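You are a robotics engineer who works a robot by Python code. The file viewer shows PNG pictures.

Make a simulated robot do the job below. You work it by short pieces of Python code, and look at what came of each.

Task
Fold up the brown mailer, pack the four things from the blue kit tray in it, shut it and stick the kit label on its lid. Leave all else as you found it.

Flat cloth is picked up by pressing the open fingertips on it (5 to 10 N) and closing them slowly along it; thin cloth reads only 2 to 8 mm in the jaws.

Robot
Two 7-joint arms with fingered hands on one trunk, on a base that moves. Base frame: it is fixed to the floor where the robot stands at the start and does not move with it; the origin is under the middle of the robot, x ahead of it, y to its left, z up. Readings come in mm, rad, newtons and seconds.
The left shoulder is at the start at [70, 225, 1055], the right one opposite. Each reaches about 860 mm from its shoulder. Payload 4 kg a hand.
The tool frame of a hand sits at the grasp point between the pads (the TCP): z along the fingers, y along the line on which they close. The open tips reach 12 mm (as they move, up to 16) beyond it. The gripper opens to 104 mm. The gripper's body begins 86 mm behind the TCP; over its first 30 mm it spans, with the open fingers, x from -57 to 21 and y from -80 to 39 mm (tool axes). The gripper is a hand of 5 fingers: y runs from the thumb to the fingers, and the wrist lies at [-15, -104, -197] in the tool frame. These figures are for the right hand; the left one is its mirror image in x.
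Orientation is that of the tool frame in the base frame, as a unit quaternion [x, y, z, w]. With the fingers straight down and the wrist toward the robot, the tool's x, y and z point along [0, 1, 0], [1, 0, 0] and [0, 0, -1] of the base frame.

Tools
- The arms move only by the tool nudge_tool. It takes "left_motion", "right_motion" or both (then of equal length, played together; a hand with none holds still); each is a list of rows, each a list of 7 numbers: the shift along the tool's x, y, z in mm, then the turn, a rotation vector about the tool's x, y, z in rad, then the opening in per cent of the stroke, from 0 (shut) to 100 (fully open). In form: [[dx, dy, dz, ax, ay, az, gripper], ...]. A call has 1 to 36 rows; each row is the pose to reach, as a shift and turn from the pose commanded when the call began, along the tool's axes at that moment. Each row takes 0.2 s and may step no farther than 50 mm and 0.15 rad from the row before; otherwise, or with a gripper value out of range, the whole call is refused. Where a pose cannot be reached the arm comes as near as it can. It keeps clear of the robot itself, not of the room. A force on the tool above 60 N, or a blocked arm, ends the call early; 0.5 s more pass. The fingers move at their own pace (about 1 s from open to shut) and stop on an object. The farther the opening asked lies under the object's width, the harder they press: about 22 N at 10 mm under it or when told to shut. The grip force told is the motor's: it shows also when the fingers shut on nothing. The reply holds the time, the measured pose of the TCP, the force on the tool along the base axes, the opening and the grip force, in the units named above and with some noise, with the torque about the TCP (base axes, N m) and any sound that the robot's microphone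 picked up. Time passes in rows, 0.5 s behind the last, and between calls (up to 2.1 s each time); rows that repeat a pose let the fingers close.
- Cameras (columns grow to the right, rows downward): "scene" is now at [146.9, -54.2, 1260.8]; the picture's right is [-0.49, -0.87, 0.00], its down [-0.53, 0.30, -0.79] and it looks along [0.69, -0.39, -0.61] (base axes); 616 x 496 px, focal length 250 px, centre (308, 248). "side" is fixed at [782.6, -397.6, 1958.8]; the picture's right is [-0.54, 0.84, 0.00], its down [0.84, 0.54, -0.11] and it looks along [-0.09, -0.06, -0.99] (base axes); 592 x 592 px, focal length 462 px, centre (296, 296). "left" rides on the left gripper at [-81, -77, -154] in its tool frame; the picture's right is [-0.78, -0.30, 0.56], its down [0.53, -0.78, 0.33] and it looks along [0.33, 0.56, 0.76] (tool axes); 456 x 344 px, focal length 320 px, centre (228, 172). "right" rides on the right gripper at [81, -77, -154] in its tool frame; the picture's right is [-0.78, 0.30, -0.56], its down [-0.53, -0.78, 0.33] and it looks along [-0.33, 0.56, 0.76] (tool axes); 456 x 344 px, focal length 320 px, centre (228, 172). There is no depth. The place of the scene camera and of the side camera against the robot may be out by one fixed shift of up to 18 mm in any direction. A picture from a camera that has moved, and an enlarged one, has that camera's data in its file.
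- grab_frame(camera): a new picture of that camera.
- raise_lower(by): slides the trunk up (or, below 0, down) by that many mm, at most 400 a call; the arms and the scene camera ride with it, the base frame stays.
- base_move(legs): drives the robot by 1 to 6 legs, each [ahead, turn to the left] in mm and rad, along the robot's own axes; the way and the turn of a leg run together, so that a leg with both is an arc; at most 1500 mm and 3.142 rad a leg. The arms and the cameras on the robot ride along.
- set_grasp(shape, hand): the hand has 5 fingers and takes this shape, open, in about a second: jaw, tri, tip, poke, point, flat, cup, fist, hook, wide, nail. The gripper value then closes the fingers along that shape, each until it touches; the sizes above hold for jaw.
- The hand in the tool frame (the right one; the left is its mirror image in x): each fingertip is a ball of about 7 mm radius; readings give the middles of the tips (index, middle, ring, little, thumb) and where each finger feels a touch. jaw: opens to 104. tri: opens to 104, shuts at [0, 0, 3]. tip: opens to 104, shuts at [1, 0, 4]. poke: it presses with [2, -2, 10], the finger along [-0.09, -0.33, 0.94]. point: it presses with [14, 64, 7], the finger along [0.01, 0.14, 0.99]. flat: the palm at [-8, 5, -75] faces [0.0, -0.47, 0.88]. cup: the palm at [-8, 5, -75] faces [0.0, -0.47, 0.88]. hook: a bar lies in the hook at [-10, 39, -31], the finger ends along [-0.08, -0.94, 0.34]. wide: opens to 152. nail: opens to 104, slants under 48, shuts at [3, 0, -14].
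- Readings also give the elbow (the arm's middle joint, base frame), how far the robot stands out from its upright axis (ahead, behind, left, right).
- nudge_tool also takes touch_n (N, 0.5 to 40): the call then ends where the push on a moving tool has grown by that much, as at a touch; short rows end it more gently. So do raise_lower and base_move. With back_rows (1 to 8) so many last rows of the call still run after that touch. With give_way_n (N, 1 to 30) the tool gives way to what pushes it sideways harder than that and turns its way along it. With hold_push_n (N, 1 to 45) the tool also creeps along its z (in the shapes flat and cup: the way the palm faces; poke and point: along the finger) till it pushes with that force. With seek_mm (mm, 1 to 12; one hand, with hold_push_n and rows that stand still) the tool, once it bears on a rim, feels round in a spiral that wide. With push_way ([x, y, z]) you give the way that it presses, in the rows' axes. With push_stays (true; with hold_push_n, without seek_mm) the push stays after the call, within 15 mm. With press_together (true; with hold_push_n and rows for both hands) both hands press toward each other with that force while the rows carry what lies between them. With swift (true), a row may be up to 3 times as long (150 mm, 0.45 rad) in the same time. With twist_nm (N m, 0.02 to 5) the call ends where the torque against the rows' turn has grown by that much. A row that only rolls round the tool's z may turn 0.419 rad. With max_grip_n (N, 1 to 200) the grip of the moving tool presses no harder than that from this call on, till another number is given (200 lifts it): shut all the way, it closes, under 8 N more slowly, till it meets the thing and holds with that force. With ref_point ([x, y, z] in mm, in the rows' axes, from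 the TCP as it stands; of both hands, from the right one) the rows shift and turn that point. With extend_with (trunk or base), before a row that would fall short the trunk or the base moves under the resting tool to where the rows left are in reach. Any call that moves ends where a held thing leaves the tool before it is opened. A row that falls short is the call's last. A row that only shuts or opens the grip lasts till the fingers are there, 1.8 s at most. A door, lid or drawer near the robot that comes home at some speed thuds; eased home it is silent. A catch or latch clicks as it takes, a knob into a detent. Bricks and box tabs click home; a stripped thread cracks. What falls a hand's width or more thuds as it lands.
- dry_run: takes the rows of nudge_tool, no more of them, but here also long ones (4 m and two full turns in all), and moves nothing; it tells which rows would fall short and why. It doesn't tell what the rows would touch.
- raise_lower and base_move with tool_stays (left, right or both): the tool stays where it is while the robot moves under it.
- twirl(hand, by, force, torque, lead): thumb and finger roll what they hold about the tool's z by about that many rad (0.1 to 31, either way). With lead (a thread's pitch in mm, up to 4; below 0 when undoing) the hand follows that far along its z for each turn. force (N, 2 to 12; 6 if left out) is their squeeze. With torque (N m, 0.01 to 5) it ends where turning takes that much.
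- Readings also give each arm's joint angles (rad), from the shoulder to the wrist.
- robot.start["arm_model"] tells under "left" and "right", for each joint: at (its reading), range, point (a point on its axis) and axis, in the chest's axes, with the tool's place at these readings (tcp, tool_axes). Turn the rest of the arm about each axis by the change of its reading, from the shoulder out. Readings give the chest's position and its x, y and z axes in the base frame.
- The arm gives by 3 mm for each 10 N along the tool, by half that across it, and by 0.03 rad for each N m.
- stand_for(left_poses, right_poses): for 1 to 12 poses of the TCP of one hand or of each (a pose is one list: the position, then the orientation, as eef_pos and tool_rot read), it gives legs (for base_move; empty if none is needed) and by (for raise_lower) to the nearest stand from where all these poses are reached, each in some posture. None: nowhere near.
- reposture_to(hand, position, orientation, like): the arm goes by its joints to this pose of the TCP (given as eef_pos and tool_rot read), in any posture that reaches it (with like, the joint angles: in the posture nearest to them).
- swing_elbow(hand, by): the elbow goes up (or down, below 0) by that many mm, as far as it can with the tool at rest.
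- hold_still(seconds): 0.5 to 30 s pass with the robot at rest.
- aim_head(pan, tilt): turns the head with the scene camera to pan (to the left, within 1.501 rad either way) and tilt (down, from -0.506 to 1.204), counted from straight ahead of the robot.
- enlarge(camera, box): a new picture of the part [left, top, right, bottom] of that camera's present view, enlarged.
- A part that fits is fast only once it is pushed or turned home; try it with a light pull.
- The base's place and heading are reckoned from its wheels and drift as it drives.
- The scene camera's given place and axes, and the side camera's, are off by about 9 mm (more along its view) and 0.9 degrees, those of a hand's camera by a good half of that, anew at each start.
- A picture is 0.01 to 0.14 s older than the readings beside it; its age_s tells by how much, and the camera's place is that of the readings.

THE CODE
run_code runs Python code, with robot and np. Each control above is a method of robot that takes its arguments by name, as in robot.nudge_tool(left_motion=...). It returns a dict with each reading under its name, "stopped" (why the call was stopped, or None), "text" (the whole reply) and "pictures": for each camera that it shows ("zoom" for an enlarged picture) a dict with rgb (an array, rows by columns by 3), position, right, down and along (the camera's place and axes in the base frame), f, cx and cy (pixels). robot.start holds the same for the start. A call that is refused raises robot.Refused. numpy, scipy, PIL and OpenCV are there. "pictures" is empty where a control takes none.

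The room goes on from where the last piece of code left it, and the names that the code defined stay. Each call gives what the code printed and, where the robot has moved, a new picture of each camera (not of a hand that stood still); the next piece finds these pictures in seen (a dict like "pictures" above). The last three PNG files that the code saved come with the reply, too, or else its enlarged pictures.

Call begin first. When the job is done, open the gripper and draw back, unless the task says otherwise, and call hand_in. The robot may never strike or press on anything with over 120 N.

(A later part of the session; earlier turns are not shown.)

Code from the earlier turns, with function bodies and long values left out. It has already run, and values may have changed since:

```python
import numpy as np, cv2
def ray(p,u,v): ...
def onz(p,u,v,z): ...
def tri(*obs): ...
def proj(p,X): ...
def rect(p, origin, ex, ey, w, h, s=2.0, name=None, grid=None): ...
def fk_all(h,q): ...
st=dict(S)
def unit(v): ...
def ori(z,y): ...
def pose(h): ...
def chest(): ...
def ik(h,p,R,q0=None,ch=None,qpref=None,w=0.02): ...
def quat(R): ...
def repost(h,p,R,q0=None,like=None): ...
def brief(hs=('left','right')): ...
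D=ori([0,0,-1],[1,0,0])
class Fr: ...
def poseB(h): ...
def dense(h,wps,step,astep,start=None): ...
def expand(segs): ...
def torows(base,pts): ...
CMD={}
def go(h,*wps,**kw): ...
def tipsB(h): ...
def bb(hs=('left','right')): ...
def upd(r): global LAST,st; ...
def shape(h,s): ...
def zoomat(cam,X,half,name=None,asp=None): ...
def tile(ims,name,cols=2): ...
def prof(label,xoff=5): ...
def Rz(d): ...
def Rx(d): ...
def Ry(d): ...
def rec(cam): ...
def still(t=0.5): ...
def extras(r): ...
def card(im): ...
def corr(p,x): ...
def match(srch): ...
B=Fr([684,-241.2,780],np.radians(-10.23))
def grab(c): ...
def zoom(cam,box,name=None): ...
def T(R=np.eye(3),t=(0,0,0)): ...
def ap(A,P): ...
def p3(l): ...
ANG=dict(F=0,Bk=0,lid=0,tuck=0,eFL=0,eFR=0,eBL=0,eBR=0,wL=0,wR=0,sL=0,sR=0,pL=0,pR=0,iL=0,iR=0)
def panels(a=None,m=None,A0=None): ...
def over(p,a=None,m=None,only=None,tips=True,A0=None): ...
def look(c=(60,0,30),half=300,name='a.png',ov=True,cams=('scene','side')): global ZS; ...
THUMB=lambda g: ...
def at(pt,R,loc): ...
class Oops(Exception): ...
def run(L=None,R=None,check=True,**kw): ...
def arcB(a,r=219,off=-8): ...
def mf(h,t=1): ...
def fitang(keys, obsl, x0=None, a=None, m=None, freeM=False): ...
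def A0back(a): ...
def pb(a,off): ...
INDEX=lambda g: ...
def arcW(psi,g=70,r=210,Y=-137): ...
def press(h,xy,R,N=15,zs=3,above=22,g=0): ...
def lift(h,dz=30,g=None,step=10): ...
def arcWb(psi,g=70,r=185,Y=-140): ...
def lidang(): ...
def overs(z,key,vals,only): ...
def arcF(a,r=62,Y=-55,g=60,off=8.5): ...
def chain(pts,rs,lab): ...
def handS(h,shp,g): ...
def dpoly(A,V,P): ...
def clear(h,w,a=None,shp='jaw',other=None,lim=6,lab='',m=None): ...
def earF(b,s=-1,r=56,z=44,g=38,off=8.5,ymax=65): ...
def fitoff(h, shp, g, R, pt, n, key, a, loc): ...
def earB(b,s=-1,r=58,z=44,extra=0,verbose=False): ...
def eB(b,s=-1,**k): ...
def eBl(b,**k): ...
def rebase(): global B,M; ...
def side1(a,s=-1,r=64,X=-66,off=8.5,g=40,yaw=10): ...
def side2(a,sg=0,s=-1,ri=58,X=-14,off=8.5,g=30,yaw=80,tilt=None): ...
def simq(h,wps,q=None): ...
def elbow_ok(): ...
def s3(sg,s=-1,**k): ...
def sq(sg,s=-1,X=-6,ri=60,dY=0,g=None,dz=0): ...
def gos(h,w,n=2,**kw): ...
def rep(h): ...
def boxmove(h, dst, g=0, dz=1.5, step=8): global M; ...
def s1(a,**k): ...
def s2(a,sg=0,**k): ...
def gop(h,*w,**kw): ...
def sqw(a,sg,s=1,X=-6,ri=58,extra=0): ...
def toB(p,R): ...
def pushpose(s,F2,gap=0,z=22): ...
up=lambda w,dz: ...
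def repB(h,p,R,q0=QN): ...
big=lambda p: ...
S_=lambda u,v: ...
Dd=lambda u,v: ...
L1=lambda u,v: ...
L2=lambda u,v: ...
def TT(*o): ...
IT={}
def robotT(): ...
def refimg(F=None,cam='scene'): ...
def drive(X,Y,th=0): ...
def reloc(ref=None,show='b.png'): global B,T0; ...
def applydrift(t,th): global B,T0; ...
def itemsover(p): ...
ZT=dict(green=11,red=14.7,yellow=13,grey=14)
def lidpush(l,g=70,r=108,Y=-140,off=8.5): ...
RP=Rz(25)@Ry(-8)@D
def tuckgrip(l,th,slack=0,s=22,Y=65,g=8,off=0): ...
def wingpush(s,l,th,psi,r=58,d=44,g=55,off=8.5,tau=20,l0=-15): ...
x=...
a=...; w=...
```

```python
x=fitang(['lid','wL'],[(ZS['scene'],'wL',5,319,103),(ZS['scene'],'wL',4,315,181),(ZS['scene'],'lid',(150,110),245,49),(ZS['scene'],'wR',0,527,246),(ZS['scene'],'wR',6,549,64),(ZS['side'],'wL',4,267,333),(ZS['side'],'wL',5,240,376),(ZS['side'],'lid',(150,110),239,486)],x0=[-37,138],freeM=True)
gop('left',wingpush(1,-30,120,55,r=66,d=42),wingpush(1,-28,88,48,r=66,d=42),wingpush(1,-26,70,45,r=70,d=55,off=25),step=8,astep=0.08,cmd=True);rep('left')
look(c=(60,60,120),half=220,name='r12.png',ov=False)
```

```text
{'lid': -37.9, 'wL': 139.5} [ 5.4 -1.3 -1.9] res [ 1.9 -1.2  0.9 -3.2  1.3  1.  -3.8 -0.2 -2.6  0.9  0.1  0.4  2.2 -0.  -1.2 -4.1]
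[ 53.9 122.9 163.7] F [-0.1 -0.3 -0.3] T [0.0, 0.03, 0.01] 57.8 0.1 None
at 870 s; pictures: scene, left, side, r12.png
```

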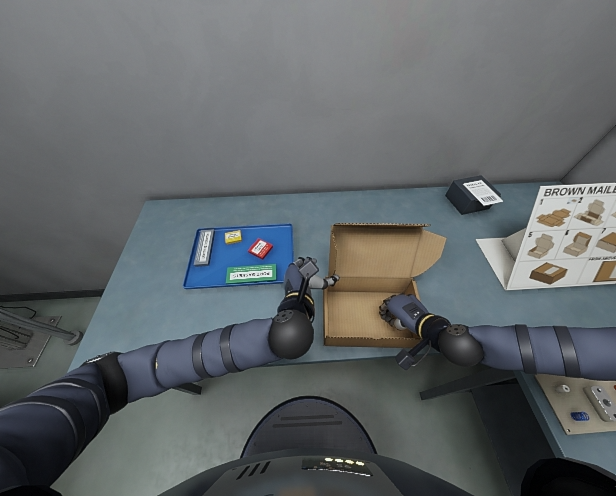

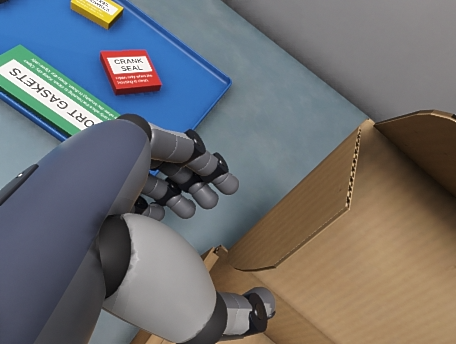

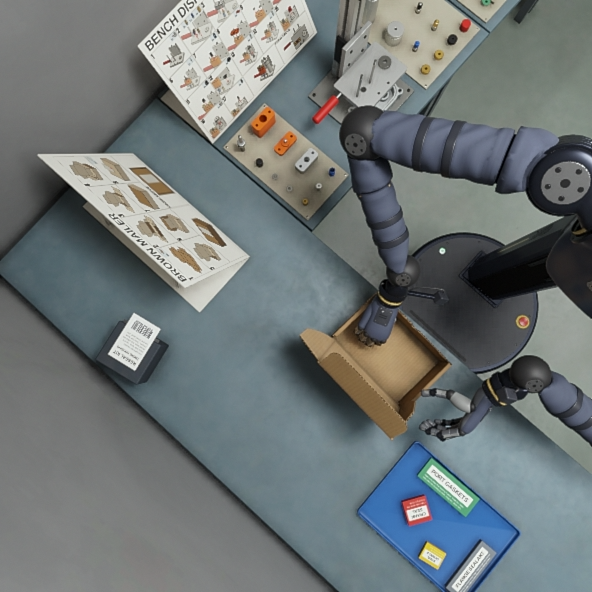

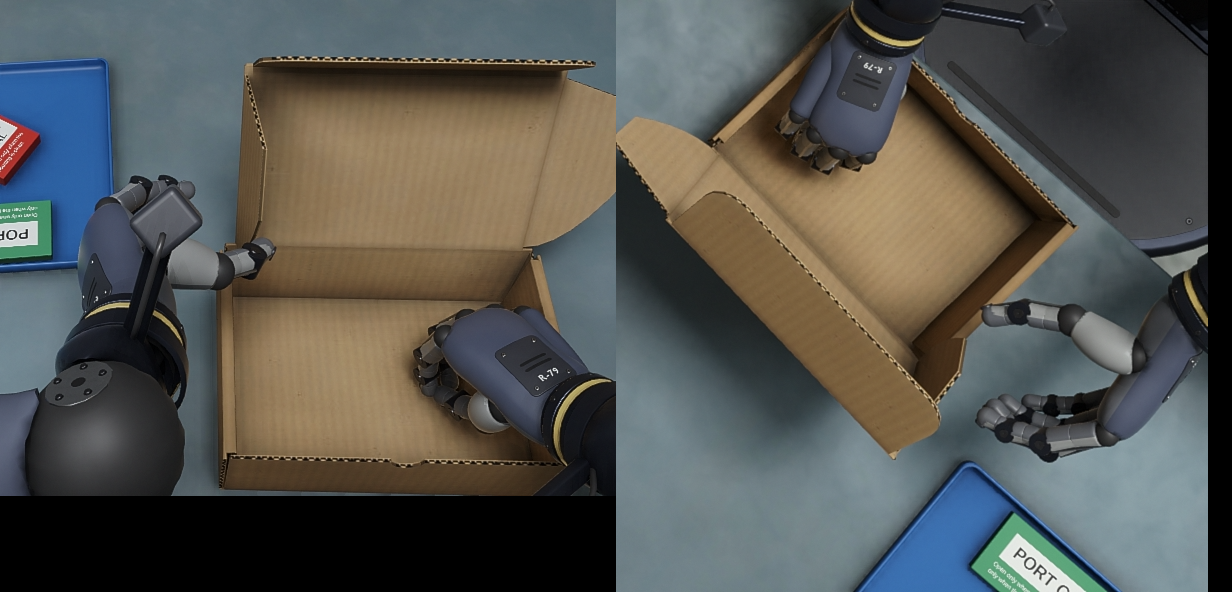

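```python
x=fitang(['lid','wL'],[(ZS['scene'],'wL',5,264,148),(ZS['scene'],'wL',4,260,221),(ZS['scene'],'lid',(150,110),247,64),(ZS['scene'],'wR',0,527,247),(ZS['scene'],'wR',6,567,78),(ZS['side'],'wL',4,348,338),(ZS['side'],'wL',5,346,370),(ZS['side'],'lid',(150,110),279,459),(ZS['side'],'sL',1,461,226),(ZS['scene'],'F',1,228,456)],x0=[-27,98],freeM=True)
M=list(x[2:]);ANG.update(lid=x[0],wL=x[1]);rebase()
sc,sd=grab('scene'),grab('side')
for a,b in(((540,186),(176,273)),((506,289),(248,258))):
    X,e=tri((sc,*a),(sd,*b));print('card',B.l(X),e)
l_=ANG['lid']
preR=[wingpush(-1,l_,0,25,d=75,off=28,r=165,g=70,tau=35),wingpush(-1,l_,0,18,d=52,off=25,r=110,g=70,tau=28),wingpush(-1,l_,0,12,d=44,off=20,g=65,r=64)]
RPL=Rz(-25)@Ry(-8)@D
othL=('jaw',3,np.array([-10,55,12.]),RPL)
for w in preR: clear('right',w,other=othL,lim=10,lab=str(w[0].round()))
WSR=[(l_,0,12),(-9,3,14),(1,20,20),(6,45,30),(2,70,42),(-7,92,48),(-18,112,54),(-26,130,58),(-31,146,60)]
WWR=[wingpush(-1,*a,r=64,d=42) for a in WSR]
for a,w in zip(WSR,WWR): clear('right',w,a={'lid':a[0],'wR':a[1]},other=othL,lim=10,lab=str((a,w[0].round())))
up=[(np.array([-15,-58,60.]),RP,3),(np.array([-15,-60,120.]),RP,3),(np.array([0,-200,200.]),Rz(35)@Ry(-20)@D,70)]
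q=np.array(st['right_joint angles'])
for w in up+preR+WWR:
    q,e,er,pts=ik('right',B.w(w[0]),B.R@w[1],q0=q,qpref=q,w=0.02);print(np.round(q,2).tolist(),round(e,1),'elb',pts[3],'wrB',B.l(pts[5]))
go('right',*up,*preR,*WWR,dry=True)
```

```text
{'lid': -24.4, 'wL': 98.0} [ 3.1 -1.1 -1.6] res [ 2.4 -1.1  1.  -2.   1.   2.  -3.9  1.1 -2.9  1.8  4.3 -0.1 -0.8  1.6 -0.5 -3.6  0.2  1.2  3.  -2.6]
box in table frame [-5.4 22.4  0. ] -3.9
card [ 246.4 -427.8  256.8] [13.8, 13.8]
card [  94.  -417.2    5.5] [2.9, 2.9]
[ 138. -172.  222.] 
[ 109. -154.  174.] 
[  86. -151.  133.] index-wR 9
((np.float64(-24.398622123489336), 0, 12), array([  81., -150.,  137.])) index-wR 1; middle-wR 2; ring-wR 6
((-9, 3, 14), array([  63., -149.,  145.])) index-wR 0; middle-wR -2; ring-wR 2
((1, 20, 20), array([  40., -145.,  147.])) index-wR 0; middle-wR -4; ring-wR 4
((6, 45, 30), array([  19., -133.,  145.])) index-wR 0; middle-wR -2; ring-wR 6
((2, 70, 42), array([  14., -113.,  146.])) index-wR 0; middle-wR 1; ring-wR 10
((-7, 92, 48), array([ 21., -94., 151.])) index-wR 0; middle-wR 4
((-18, 112, 54), array([ 37., -76., 155.])) index-wR -0; middle-wR 4
((-26, 130, 58), array([ 54., -62., 154.])) index-wR -0; middle-wR 3
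((-31, 146, 60), array([ 67., -52., 150.])) index-wR -0; middle-wR 2; ring-wR 8
[1.15, 1.2, -2.15, 2.2, 2.85, 0.74, -1.46] 0.0 elb [ 417.9 -523.7 1211.3] wrB [-127.4 -127.   240.7]
[1.61, 1.23, -2.56, 2.35, 2.85, 0.77, -1.37] 3.4 elb [ 418.4 -530.  1265. ] wrB [-135.3 -132.8  292.1]
[1.52, 1.89, -2.07, 2.16, 2.19, -0.22, -1.02] 0.0 elb [ 210.7 -506.3 1270.7] wrB [-127.1 -307.3  349.7]
[0.72, 1.48, -1.08, 1.87, 1.41, -0.43, 1.3] 0.0 elb [ 333.2 -535.6 1247.7] wrB [   8.  -282.5  367.4]
[-0.19, 0.9, 0.12, 1.8, 1.43, -0.8, 0.79] 0.0 elb [ 288.4 -460.8 1074. ] wrB [ -15.9 -294.3  295.2]
[-0.18, 0.59, 0.29, 1.65, 1.55, -1.02, 0.41] 0.0 elb [ 289.1 -388.5 1006.9] wrB [ -33.6 -315.4  226. ]
[-0.2, 0.58, 0.32, 1.68, 1.54, -1.03, 0.43] 0.0 elb [ 284.8 -384.7 1005.4] wrB [ -39.1 -314.5  229.6]
[-0.27, 0.54, 0.38, 1.77, 1.49, -1.03, 0.48] 0.0 elb [ 264.7 -372.4 1003.2] wrB [ -62.1 -308.6  239.3]
[-0.37, 0.44, 0.46, 1.93, 1.35, -1.01, 0.57] 0.0 elb [ 236.3 -337.7  994.8] wrB [-100.4 -288.5  246.2]
[-0.49, 0.3, 0.47, 2.11, 1.09, -0.92, 0.74] 0.0 elb [ 204.2 -290.   991.5] wrB [-142.9 -245.3  250.3]
[-0.58, 0.25, 0.33, 2.27, 0.63, -0.77, 1.14] 0.0 elb [ 180.  -267.8  999.4] wrB [-166.6 -184.2  256.8]
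[-0.57, 0.27, 0.19, 2.33, 0.26, -0.78, 1.46] 0.0 elb [ 182.6 -271.6  998.7] wrB [-165.7 -144.   263.8]
[-0.49, 0.27, 0.03, 2.34, -0.06, -0.88, 1.72] 0.0 elb [ 204.7 -273.1  986.8] wrB [-153.1 -103.9  269. ]
[-0.41, 0.26, -0.08, 2.32, -0.25, -0.97, 1.84] 0.0 elb [ 229.3 -269.9  975. ] wrB [-138.2  -74.5  268.5]
[-0.35, 0.24, -0.14, 2.27, -0.34, -1.02, 1.9] 0.0 elb [ 248.  -266.2  967.5] wrB [-125.1  -56.5  264.5]
  dry: right hand would fall short: row 4, 5, 6, 7, 8, 9, 10, 11, 12, 13, 14, 15, 16, 17, 18, 19, 20, 21, 22, 23, 25, 26, 27, 31 (row 4: joint 3, 5 at its end (1 is at the shoulder); short by 16.0 mm and 0.0 rad; another posture of the arm reaches the last pose; with extend_with the robot looks for a place from which the rows are in reach)
at 870 s; pictures: scene, side
```

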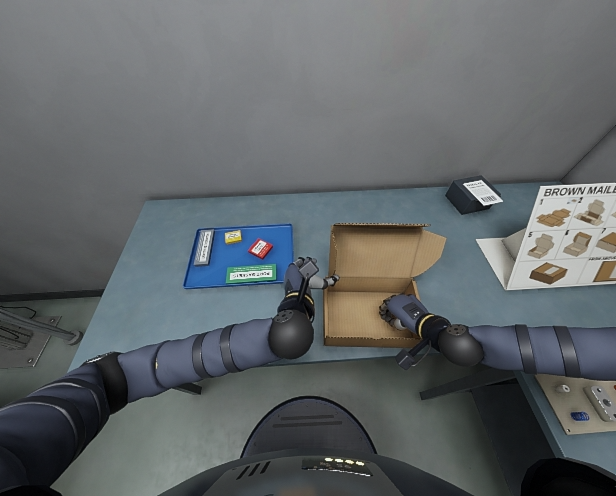

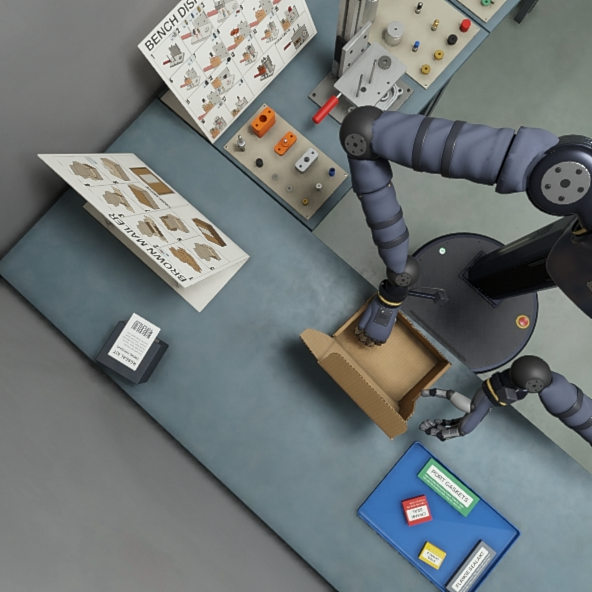

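```python
p,R=poseB('left')
gop('left',(p+[-25,45,10],R,55),(np.array([-15,170,150.]),Rz(-35)@Ry(-15)@D,3),step=25)
out=[(np.array([-12,-53,30.]),RP,3),(np.array([-14,-52,55.]),Rz(24)@Ry(-12)@D,3),(np.array([-15,-52,85.]),Rz(24)@Ry(-18)@D,3),(np.array([-20,-60,108.]),Rz(27)@Ry(-18)@D,3),(np.array([-35,-190,150.]),Rz(32)@Ry(-15)@D,3),(np.array([-20,-260,190.]),Rz(40)@Ry(-20)@D,3)]
for w in out: clear('right',w,lim=8,lab=str(w[0]))
gop('right',*out,step=20)
bb()
```

```text
[-12. -53.  30.] 
[-14. -52.  55.] 
[-15. -52.  85.] 
[-20. -60. 108.] 
[ -35. -190.  150.] 
[ -20. -260.  190.] 
  >> stopped in row 3 (right hand): the held thing left the tool; the commanded pose is now the measured one
left pB [-14.9 170.9 149. ] FB [ 0.2 -0.3  0.4] open 2.5 g 0.1 q [1.12, 0.64, -1.82, 2.27, 0.06, -1.07, 1.34] elb [698.3, 377.2, 1148.1]
right pB [ -20.6 -260.4  190.6] FB [ 0.5 -0.7 -0.1] open 2.7 g 0.0 q [1.76, 2.03, -2.18, 1.97, 2.39, -0.58, -1.36] elb [177.8, -484.8, 1235.6]
at 879 s; pictures: scene, right, left, side
```

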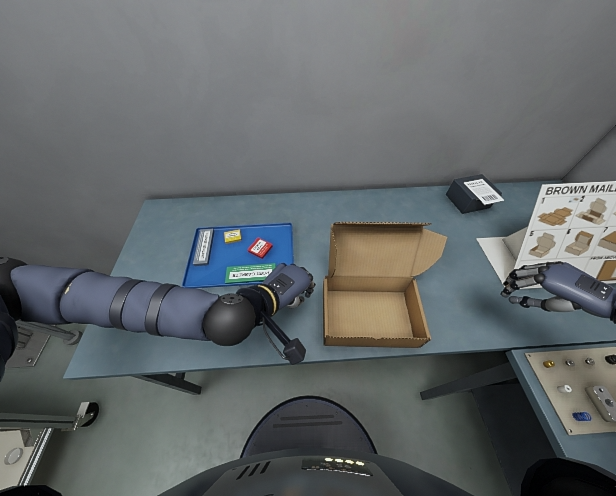

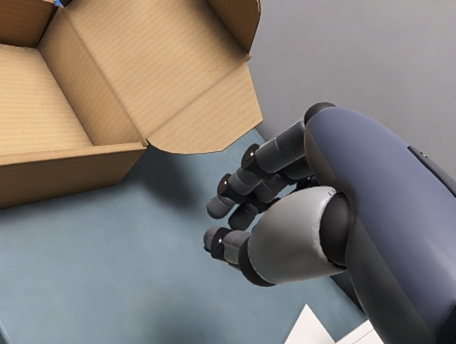

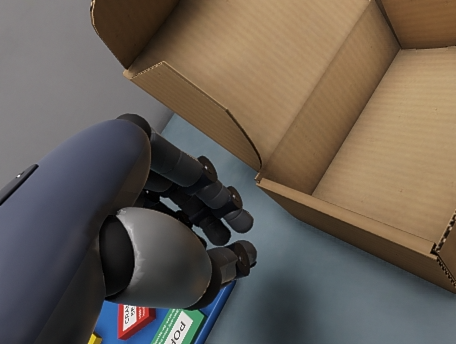

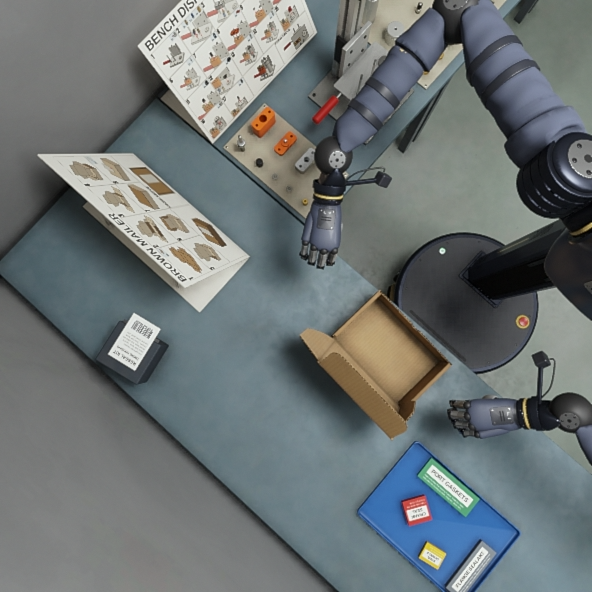

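```python
mid=(np.array([50,-240,225.]),Rz(45)@Ry(-30)@D,70)
clear('right',mid,lim=30)
go('right',mid,*preR,*WWR,dry=True)
gop('right',mid,step=25)
bb('right')
go('right',*preR,*WWR,dry=True)
```

```text
dry: every row is in reach
right pB [  48.8 -240.5  225.1] FB [-0.   0.1 -0.5] open 75.0 g 0.1 q [2.04, 1.87, -2.37, 1.82, 2.64, -0.64, -1.54] elb [233.4, -511.2, 1221.2]
  dry: every row is in reach
at 880 s; pictures: scene, right, side
```

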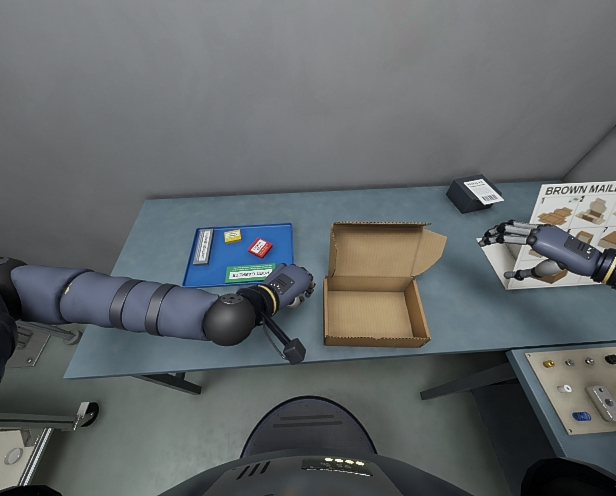

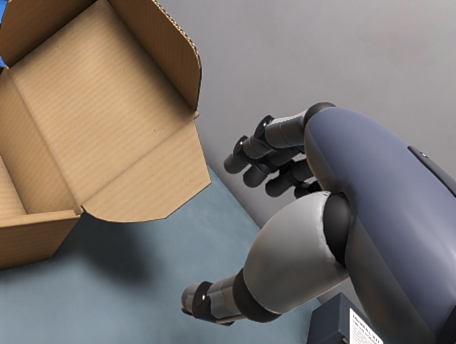

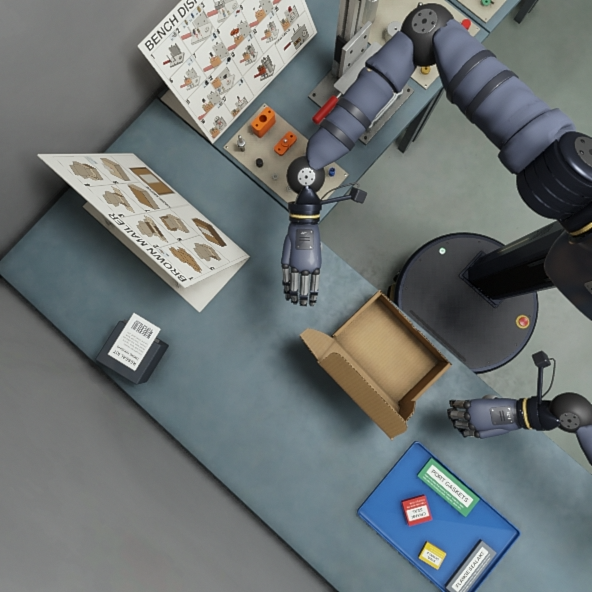

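```python
WPL=[(np.array([-20,55,115.]),Rz(-27)@Ry(-12)@D,3),(np.array([-12,52,70.]),Rz(-25)@Ry(-10)@D,3),(np.array([-10,52,35.]),RPL,3)]
for w in WPL: clear('left',w,lim=12,lab=str(w[0]))
gop('left',*WPL,step=20)
press('left',(-10,52),RPL,N=16,zs=3,above=22,g=3)
gop('right',*preR,step=20);rep('right')
look(c=(60,-60,120),half=220,name='r13.png',ov=True)
```

```text
[-20.  55. 115.] 
[-12.  52.  70.] 
[-10.  52.  35.] 
  >> stopped in row 4 (left hand): the force on the tool changed by as much as was asked; the commanded pose now lies on the row's line, as far along as the tool got
left pB [-11.   50.8  15.7] FB [-2.   3.6 17.9] open 2.0 g 0.0 q [0.86, 0.14, -1.83, 1.69, 0.01, -1.17, 1.46] elb [673.6, 224.4, 1053.0]
    left_touch [None, None, None, None, [-1.8, -12.2, 12.0]]
[  87.7 -151.7  133.4] F [-0.   0.9  0.7] T [0.01, -0.03, -0.03] 70.5 0.0 None
at 893 s; pictures: scene, right, left, side, r13.png
```

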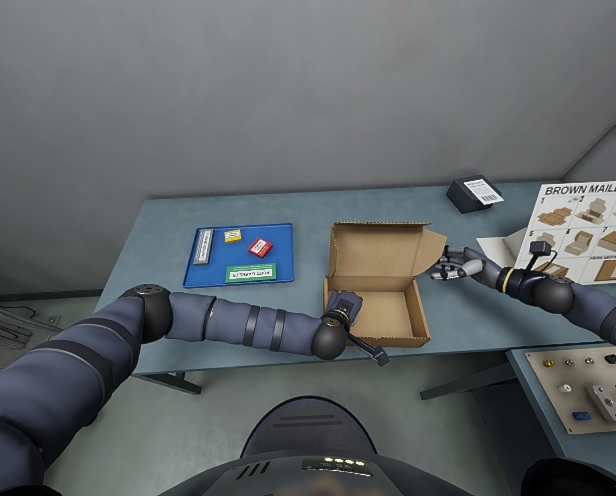

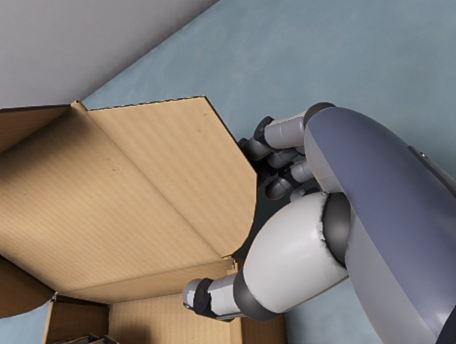

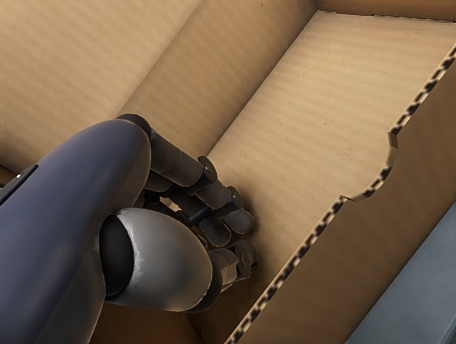

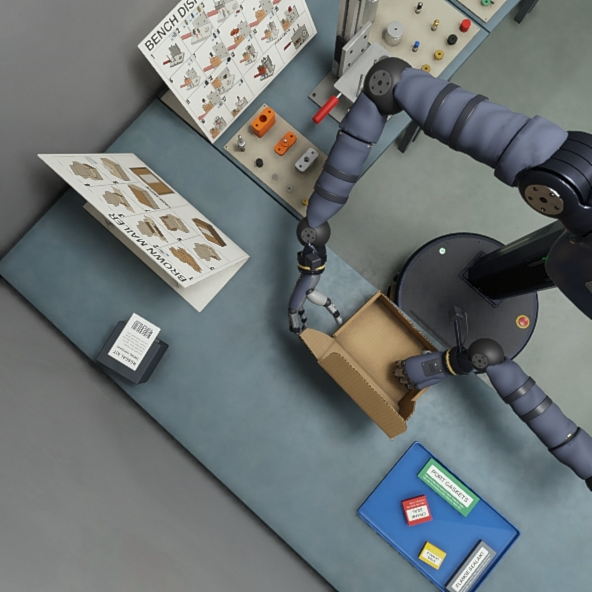

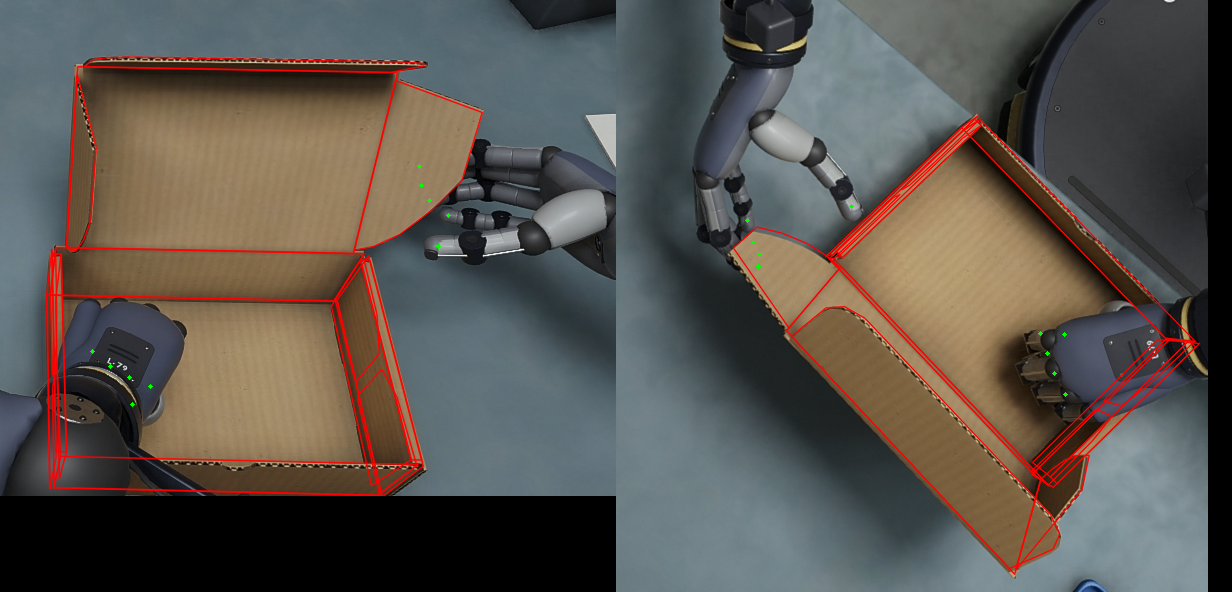

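```python
elbow_ok()
for w in WWR[:8]:
    gop('right',w,step=8,astep=0.08,cmd=True);rep('right')
bb()
look(c=(60,-60,120),half=220,name='r14.png',ov=False)
```

```text
elbow [ 318.9 -521.4 1178.7] to pins 269
[  83.5 -150.3  137.3] F [ 0.4 -1.6 -0.3] T [0.02, -0.0, -0.02] 63.4 0.0 None
[  64.6 -148.6  144.7] F [ 1.6  1.2 -0.2] T [-0.04, 0.0, -0.01] 58.8 0.1 [[4.9, 30.2, 3.0], [-11.5, 30.5, 3.9], None, None, None]
[  40.9 -146.5  147.2] F [ 1.1 -1.1 -0.6] T [-0.01, 0.02, 0.0] 59.0 0.1 [None, [-12.5, 32.6, 4.0], None, None, None]
[  20.5 -133.5  144.1] F [ 3.2 -1.4 -0.1] T [-0.03, -0.04, -0.01] 58.7 0.0 [None, [-11.1, 31.0, 5.6], None, None, None]
[  16.3 -112.8  144.5] F [ 2.2 -2.8 -0.2] T [-0.03, -0.01, -0.03] 57.7 0.1 [[5.4, 31.1, 7.4], [-10.8, 30.3, 6.6], None, None, None]
[ 22.6 -96.2 149.3] F [ 0.9 -3.5 -1.7] T [0.01, 0.02, -0.1] 58.3 0.1 [[6.7, 32.2, 6.9], [-8.1, 32.5, 10.5], None, None, None]
[ 38.4 -78.  152.6] F [ 0.4 -2.9 -0.9] T [0.02, 0.03, -0.12] 57.8 0.0 [[9.7, 35.4, 10.0], None, None, None, None]
[ 55.7 -64.1 153.5] F [-1.  -3.6  0.2] T [-0.05, -0.01, -0.13] 59.1 0.0 [[10.3, 37.9, 11.9], None, None, None, None]
left pB [-8.9 52.  15.4] FB [ 1.4  3.4 16.2] open 5.0 g 0.0 q [0.85, 0.14, -1.83, 1.68, 0.0, -1.16, 1.47] elb [671.6, 224.8, 1054.7]
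    left_touch [None, None, None, None, [-2.8, -11.6, 10.7]]
right pB [ 55.7 -64.1 153.5] FB [-1.  -3.6  0.2] open 59.1 g 0.0 q [-0.19, 0.86, -0.53, 2.31, 2.79, 1.18, -0.58] elb [287.8, -441.8, 1052.4]
    right_touch [[10.3, 37.9, 11.9], None, None, None, None]
at 901 s; pictures: scene, right, side, r14.png
```

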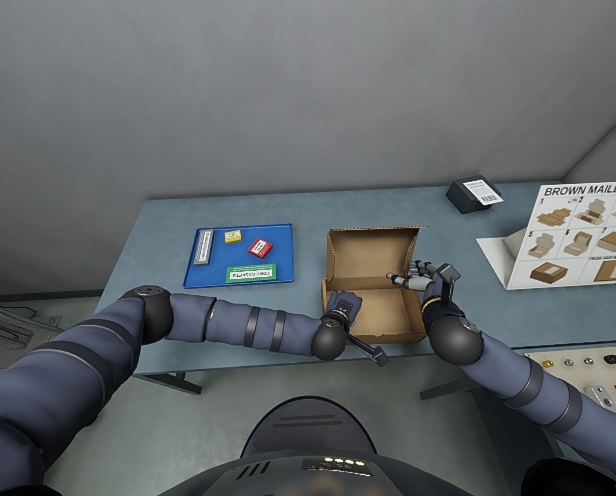

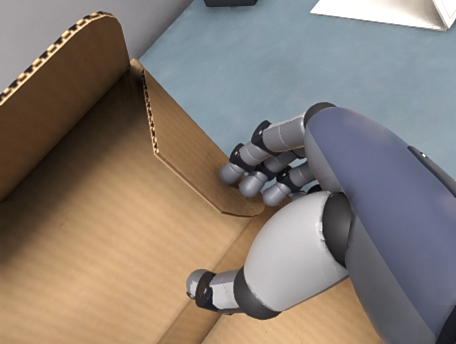

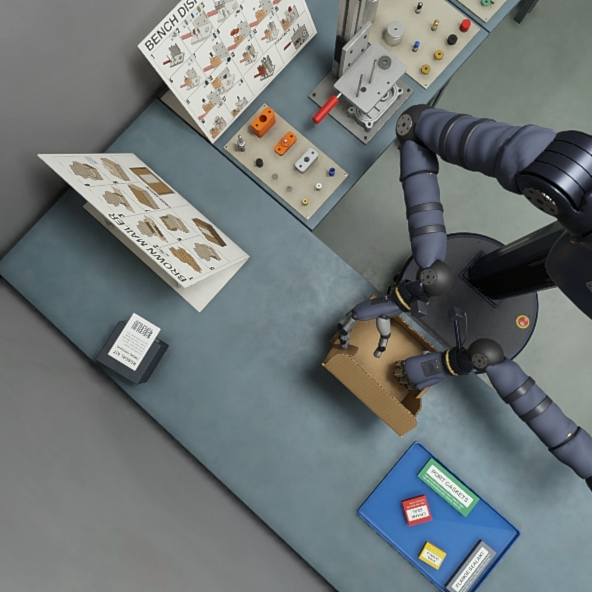

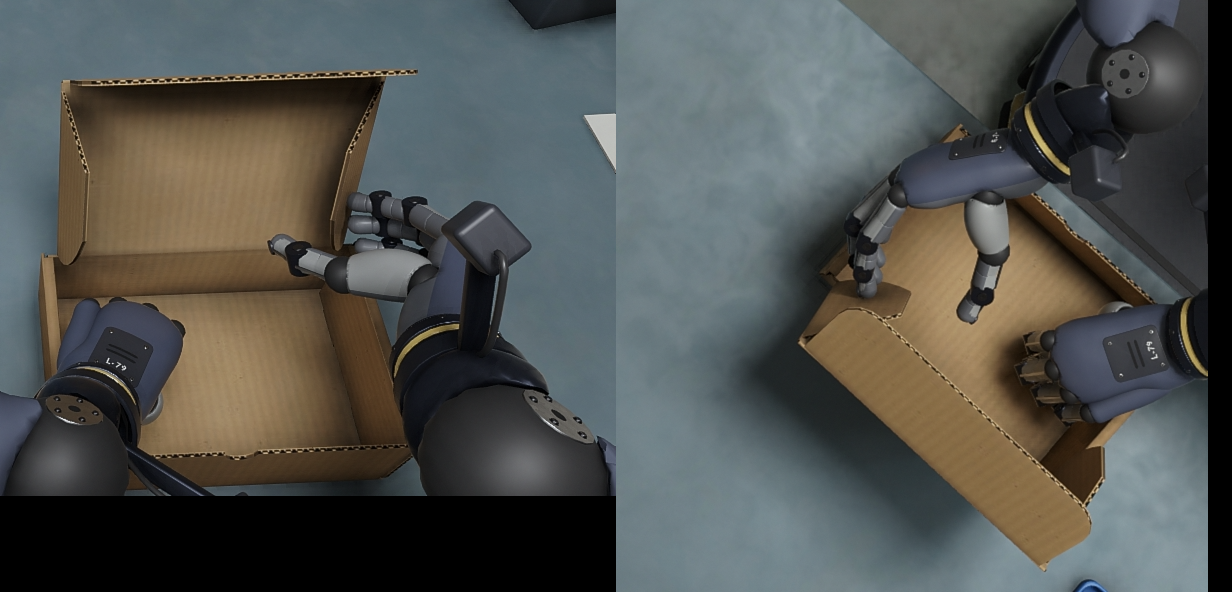

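```python
def morepress(h,N,g=3):
    way=(poseB(h)[1].T@[0,0,-1]).tolist()
    r=upd(robot.nudge_tool(**{h+'_motion':[[0,0,0,0,0,0,g]]*6},hold_push_n=N,push_stays=True,push_way=way));extras(r);CMD.pop(h,None);bb(h)
x=fitang(['lid','wR'],[(ZS['scene'],'wR',5,347,152),(ZS['scene'],'wR',4,331,222),(ZS['scene'],'lid',(150,110),63,81),(ZS['scene'],'wR',6,384,79),(ZS['scene'],'F',2,413,444),(ZS['side'],'wR',4,293,291),(ZS['side'],'wR',5,284,318),(ZS['side'],'lid',(150,110),427,571),(ZS['side'],'lid',(150,-110),184,342),(ZS['side'],'sR',1,345,125)],x0=[-20,118],freeM=True)
M=list(x[2:]);ANG.update(lid=x[0],wR=x[1])
morepress('left',26)
for a in[(-26,135,58),(-31,148,60)]:
    w=wingpush(-1,*a,r=66,d=42);clear('right',w,a={'lid':a[0],'wR':a[1]},other=('jaw',3),lim=4)
    gop('right',w,step=6,astep=0.08);rep('right')
look(c=(60,-60,120),half=220,name='r15.png',ov=False)
```

```text
{'lid': -18.2, 'wR': 126.2} [5.6 2.3 3.6] res [ 1.6 -2.   0.4 -5.5  0.7 -1.9 -1.3 -1.7  2.1 -0.   1.5  2.7  1.6 -3.6  2.2 -0.6  0.6 -1.9  2.9  0. ]
left pB [-8.7 51.9 15.7] FB [ 1.   6.1 25.6] open 3.9 g 0.0 q [0.85, 0.14, -1.82, 1.68, 0.0, -1.16, 1.46] elb [670.0, 225.8, 1052.8]
    left_touch [None, None, None, None, [-3.1, -11.3, 11.6]]
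 index-wR -0; middle-wR 3
[ 67.8 -53.  156.4] F [-1.6 -2.8  0.2] T [-0.01, -0.01, -0.12] 58.5 0.0 [[9.4, 38.5, 12.3], None, None, None, None]
 index-wR -0; middle-wR 1
[ 78.7 -43.  151.6] F [-0.6 -4.5  2.9] T [-0.13, -0.08, -0.15] 58.5 0.2 [[10.0, 37.6, 12.7], [-6.2, 35.4, 12.7], None, None, None]
at 905 s; pictures: scene, right, side, r15.png
```

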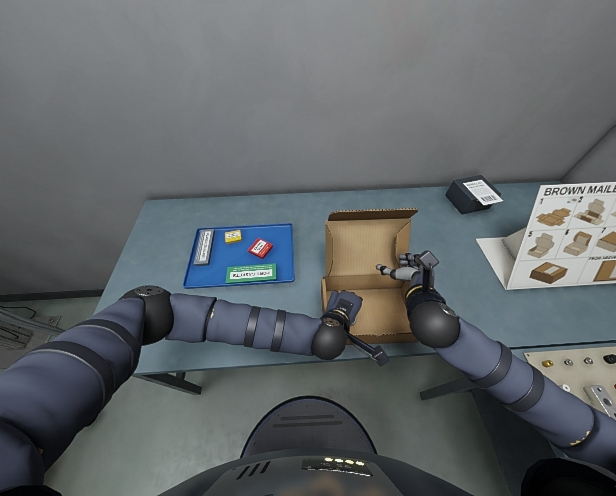

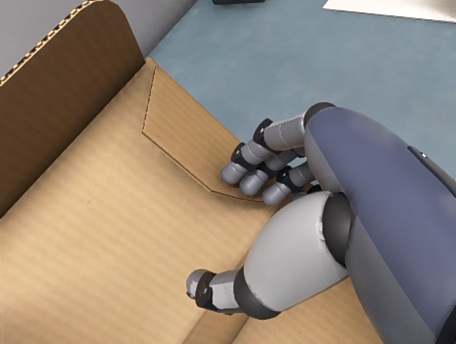

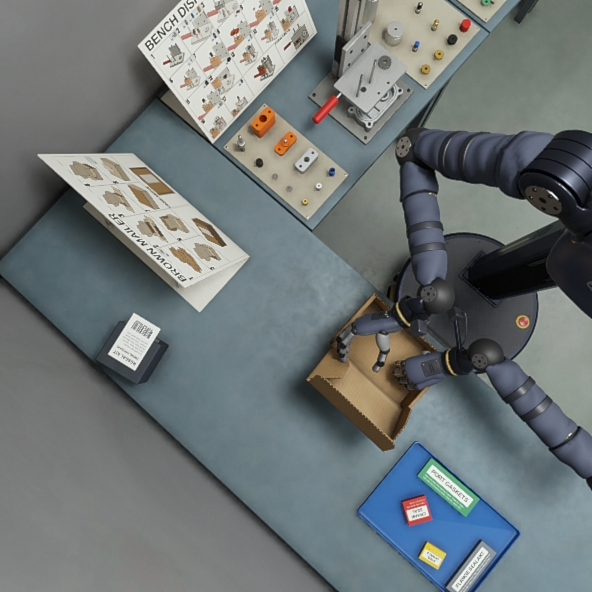

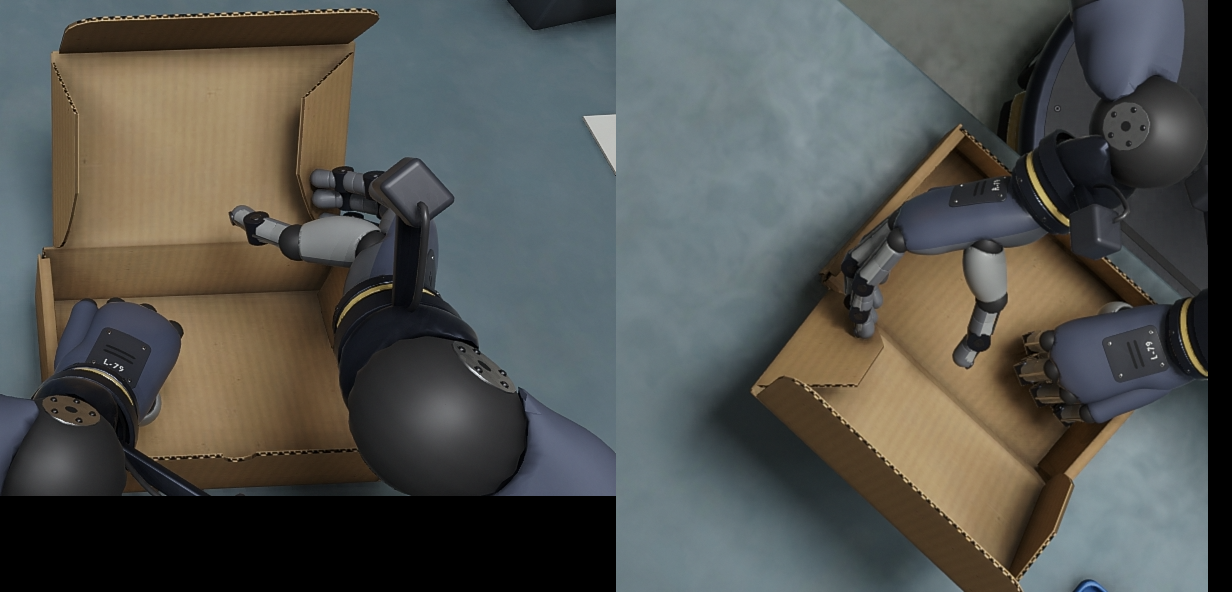

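```python
x=fitang(['lid','wR'],[(ZS['scene'],'wR',5,303,98),(ZS['scene'],'wR',4,299,176),(ZS['scene'],'lid',(150,110),53,54),(ZS['scene'],'wR',6,353,53),(ZS['side'],'wR',4,267,343),(ZS['side'],'wR',5,241,385),(ZS['side'],'lid',(150,-110),136,391),(ZS['side'],'sR',1,345,125)],x0=[-40,138],freeM=True)
gop('right',wingpush(-1,-30,120,55,r=66,d=42),wingpush(-1,-28,88,48,r=66,d=42),wingpush(-1,-26,70,45,r=70,d=55,off=25),step=8,astep=0.08,cmd=True);rep('right')
look(c=(60,-30,120),half=240,name='r16.png',ov=False)
```

```text
{'lid': -38.2, 'wR': 140.0} [7.  1.  3.9] res [ 0.5 -1.1  0.  -2.8  0.2  0.9 -2.   0.4  1.6  0.6 -0.3 -0.8  0.  -2.6 -0.3  0.3]
[  60.6 -122.1  162.7] F [-0.3 -0.2  0. ] T [0.03, 0.01, 0.0] 57.9 0.0 None
at 908 s; pictures: scene, right, side, r16.png
```

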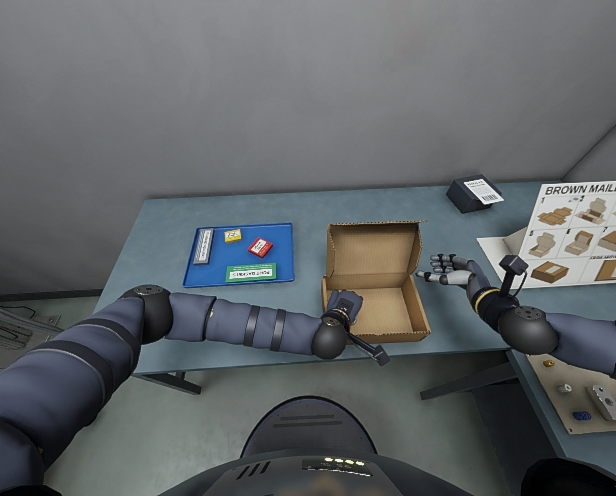

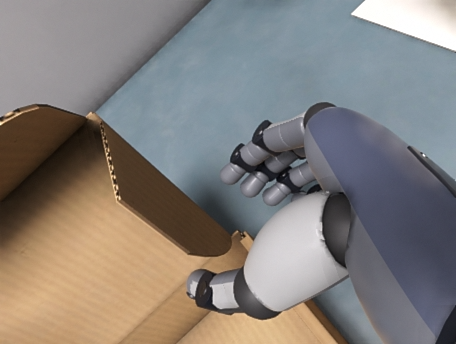

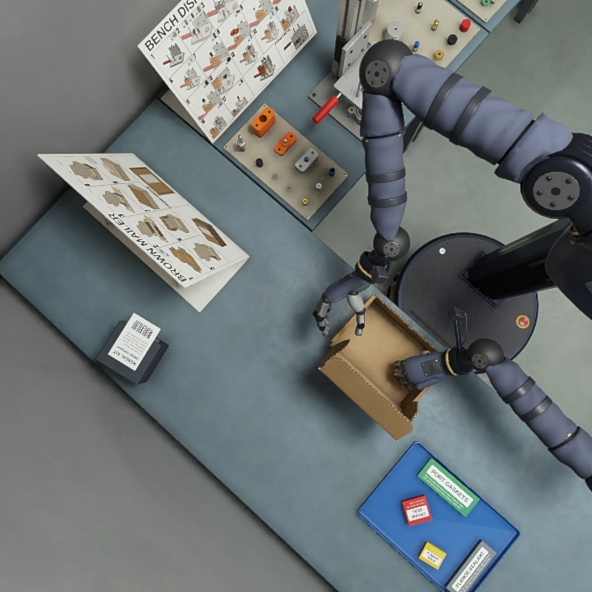

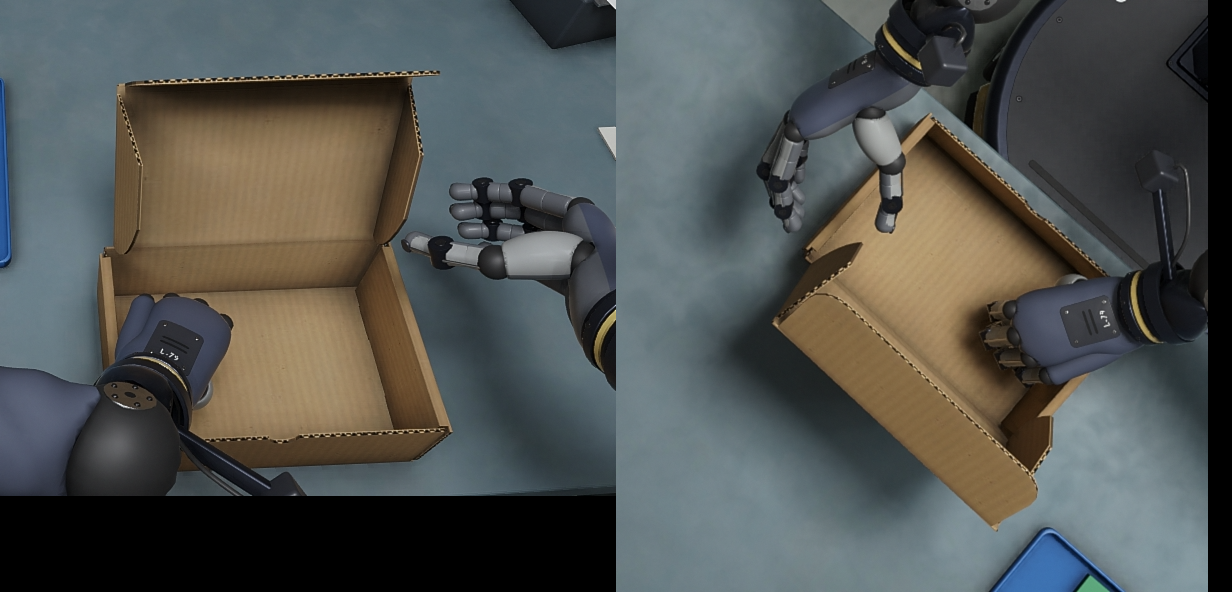

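```python
x=fitang(['lid','wR','wL'],[(ZS['scene'],'wR',5,422,153),(ZS['scene'],'wR',4,406,220),(ZS['scene'],'wL',5,141,163),(ZS['scene'],'wL',4,138,230),(ZS['scene'],'lid',(150,110),119,85),(ZS['scene'],'wR',6,410,84),(ZS['scene'],'sR',1,452,430),(ZS['side'],'wR',4,246,244),(ZS['side'],'wR',5,235,264),(ZS['side'],'wL',4,436,417),(ZS['side'],'wL',5,435,446),(ZS['side'],'lid',(150,-110),157,322),(ZS['side'],'lid',(150,110),381,530),(ZS['side'],'sR',1,314,114)],x0=[-25,98,98],freeM=True)
M=list(x[3:]);ANG.update(lid=x[0],wR=x[1],wL=x[2]);rebase()
p,R=poseB('right')
gop('right',(p+[-15,-50,20],R,55),(np.array([20,-270,230.]),Rz(40)@Ry(-25)@D,55),step=25)
p,R=poseB('left')
outL=[(p+[0,0,25],R,3),(p+[-3,0,60],R,3),(p+[-10,0,110],Rz(-27)@Ry(-12)@D,3),(np.array([-20,180,150.]),Rz(-20)@Ry(-10)@D,3)]
for w in outL: clear('left',w,lim=10,lab=str(w[0].round()))
gop('left',*outL,step=20)
bb()
print(IT,ZT)
```

```text
{'lid': -22.6, 'wR': 102.1, 'wL': 97.6} [6.5 0.8 3.9] res [-0.8 -1.5 -0.3 -3.2  0.9 -0.8  1.1 -2.3  0.7  0.8 -1.8 -0.5 -1.7 -2.3  2.  -2.4  0.1 -1.   2.7 -1.6  0.9  0.6  0.4 -1.6 -0.9 -1.9  1.1 -0.6]
box in table frame [ 1.2 22.8  0. ] 0.0
[-12.  51.  41.] 
[-15.  51.  76.] 
[-22.  51. 126.] 
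[-20. 180. 150.] 
left pB [-21.3 179.8 138.4] FB [-1.1 -1.1 -0.4] open 2.6 g 0.0 q [0.98, 0.52, -1.72, 2.28, 0.08, -1.49, 1.47] elb [689.0, 340.6, 1104.0]
right pB [  21.7 -270.6  229. ] FB [ 0.3 -0.7  0.4] open 57.9 g 0.0 q [0.35, 1.83, -1.03, 1.78, 0.25, 0.62, 1.05] elb [284.2, -524.5, 1338.5]
{'green': [array([111.4, 427.4,   9.3]), array([117. , 276.8,  11.2]), array([171.4, 279.8,  12.2]), array([165.4, 429.6,  10.8])], 'red': [array([194.8, 323. ,  14.9]), array([243.3, 292.7,  15.2]), array([274.3, 340.7,  14.6]), array([226.5, 371.5,  13.9])], 'yellow': [array([260.7, 448.3,  13.3]), array([271.2, 397.5,  13. ]), array([312.6, 406.7,  12.5]), array([301.9, 457.5,  12.2])], 'grey': [array([178.9, 534.2,  15.6]), array([179.6, 490.9,  14.1]), array([319.5, 497.5,  13.3]), array([318.9, 541.7,  11.2])]} {'green': 11, 'red': 14.7, 'yellow': 13, 'grey': 14}
at 916 s; pictures: scene, right, left, side
```

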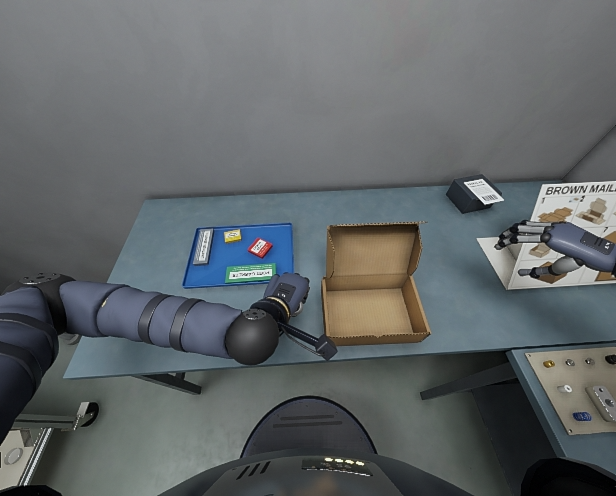

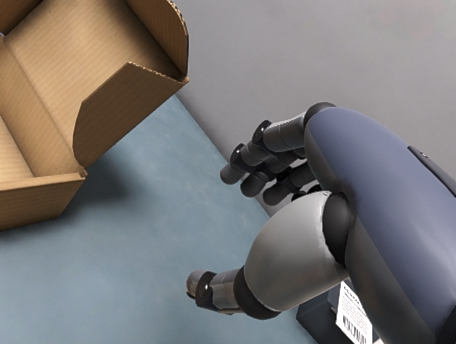

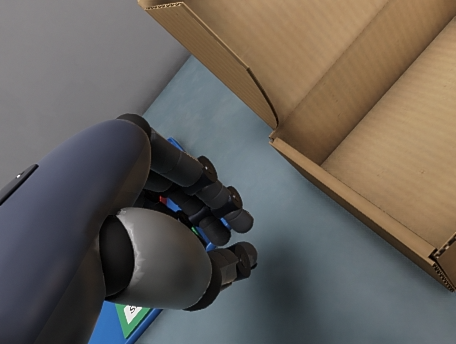

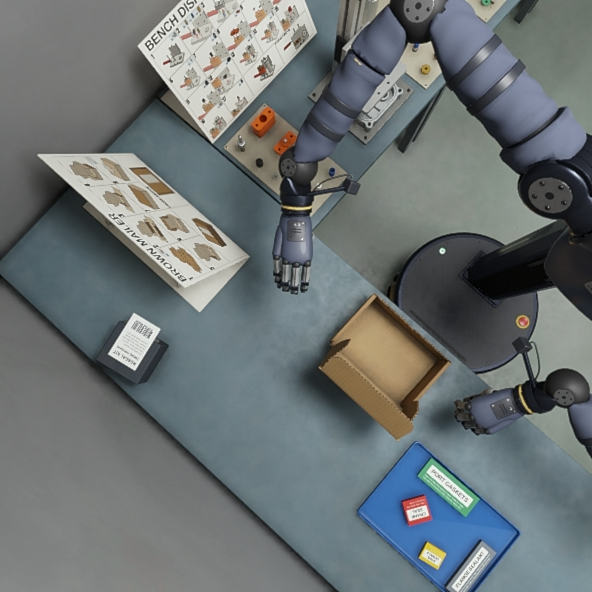

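```python
PV=[]
for p,R in(([40,290,130],D),([120,290,110],D),([130,400,110],D),([170,450,110],Rz(-30)@D),([110,330,110],Rz(25)@D)):
    gop('left',(np.array(p,float),R,100),step=35);still(0.5)
    PV.append(grab('left'))
bb('left')
tile([cv2.resize(itemsover(p),None,fx=1.5,fy=1.5,interpolation=cv2.INTER_CUBIC) for p in PV],'s1.png',2)
```

```text
left pB [110.4 331.1 110. ] FB [-0.4  0.8  0.7] open 98.0 g 0.0 q [1.03, 0.67, -1.52, 1.91, 0.44, -1.54, 1.74] elb [690.0, 384.0, 1138.8]
at 928 s; pictures: scene, left, side, s1.png
```

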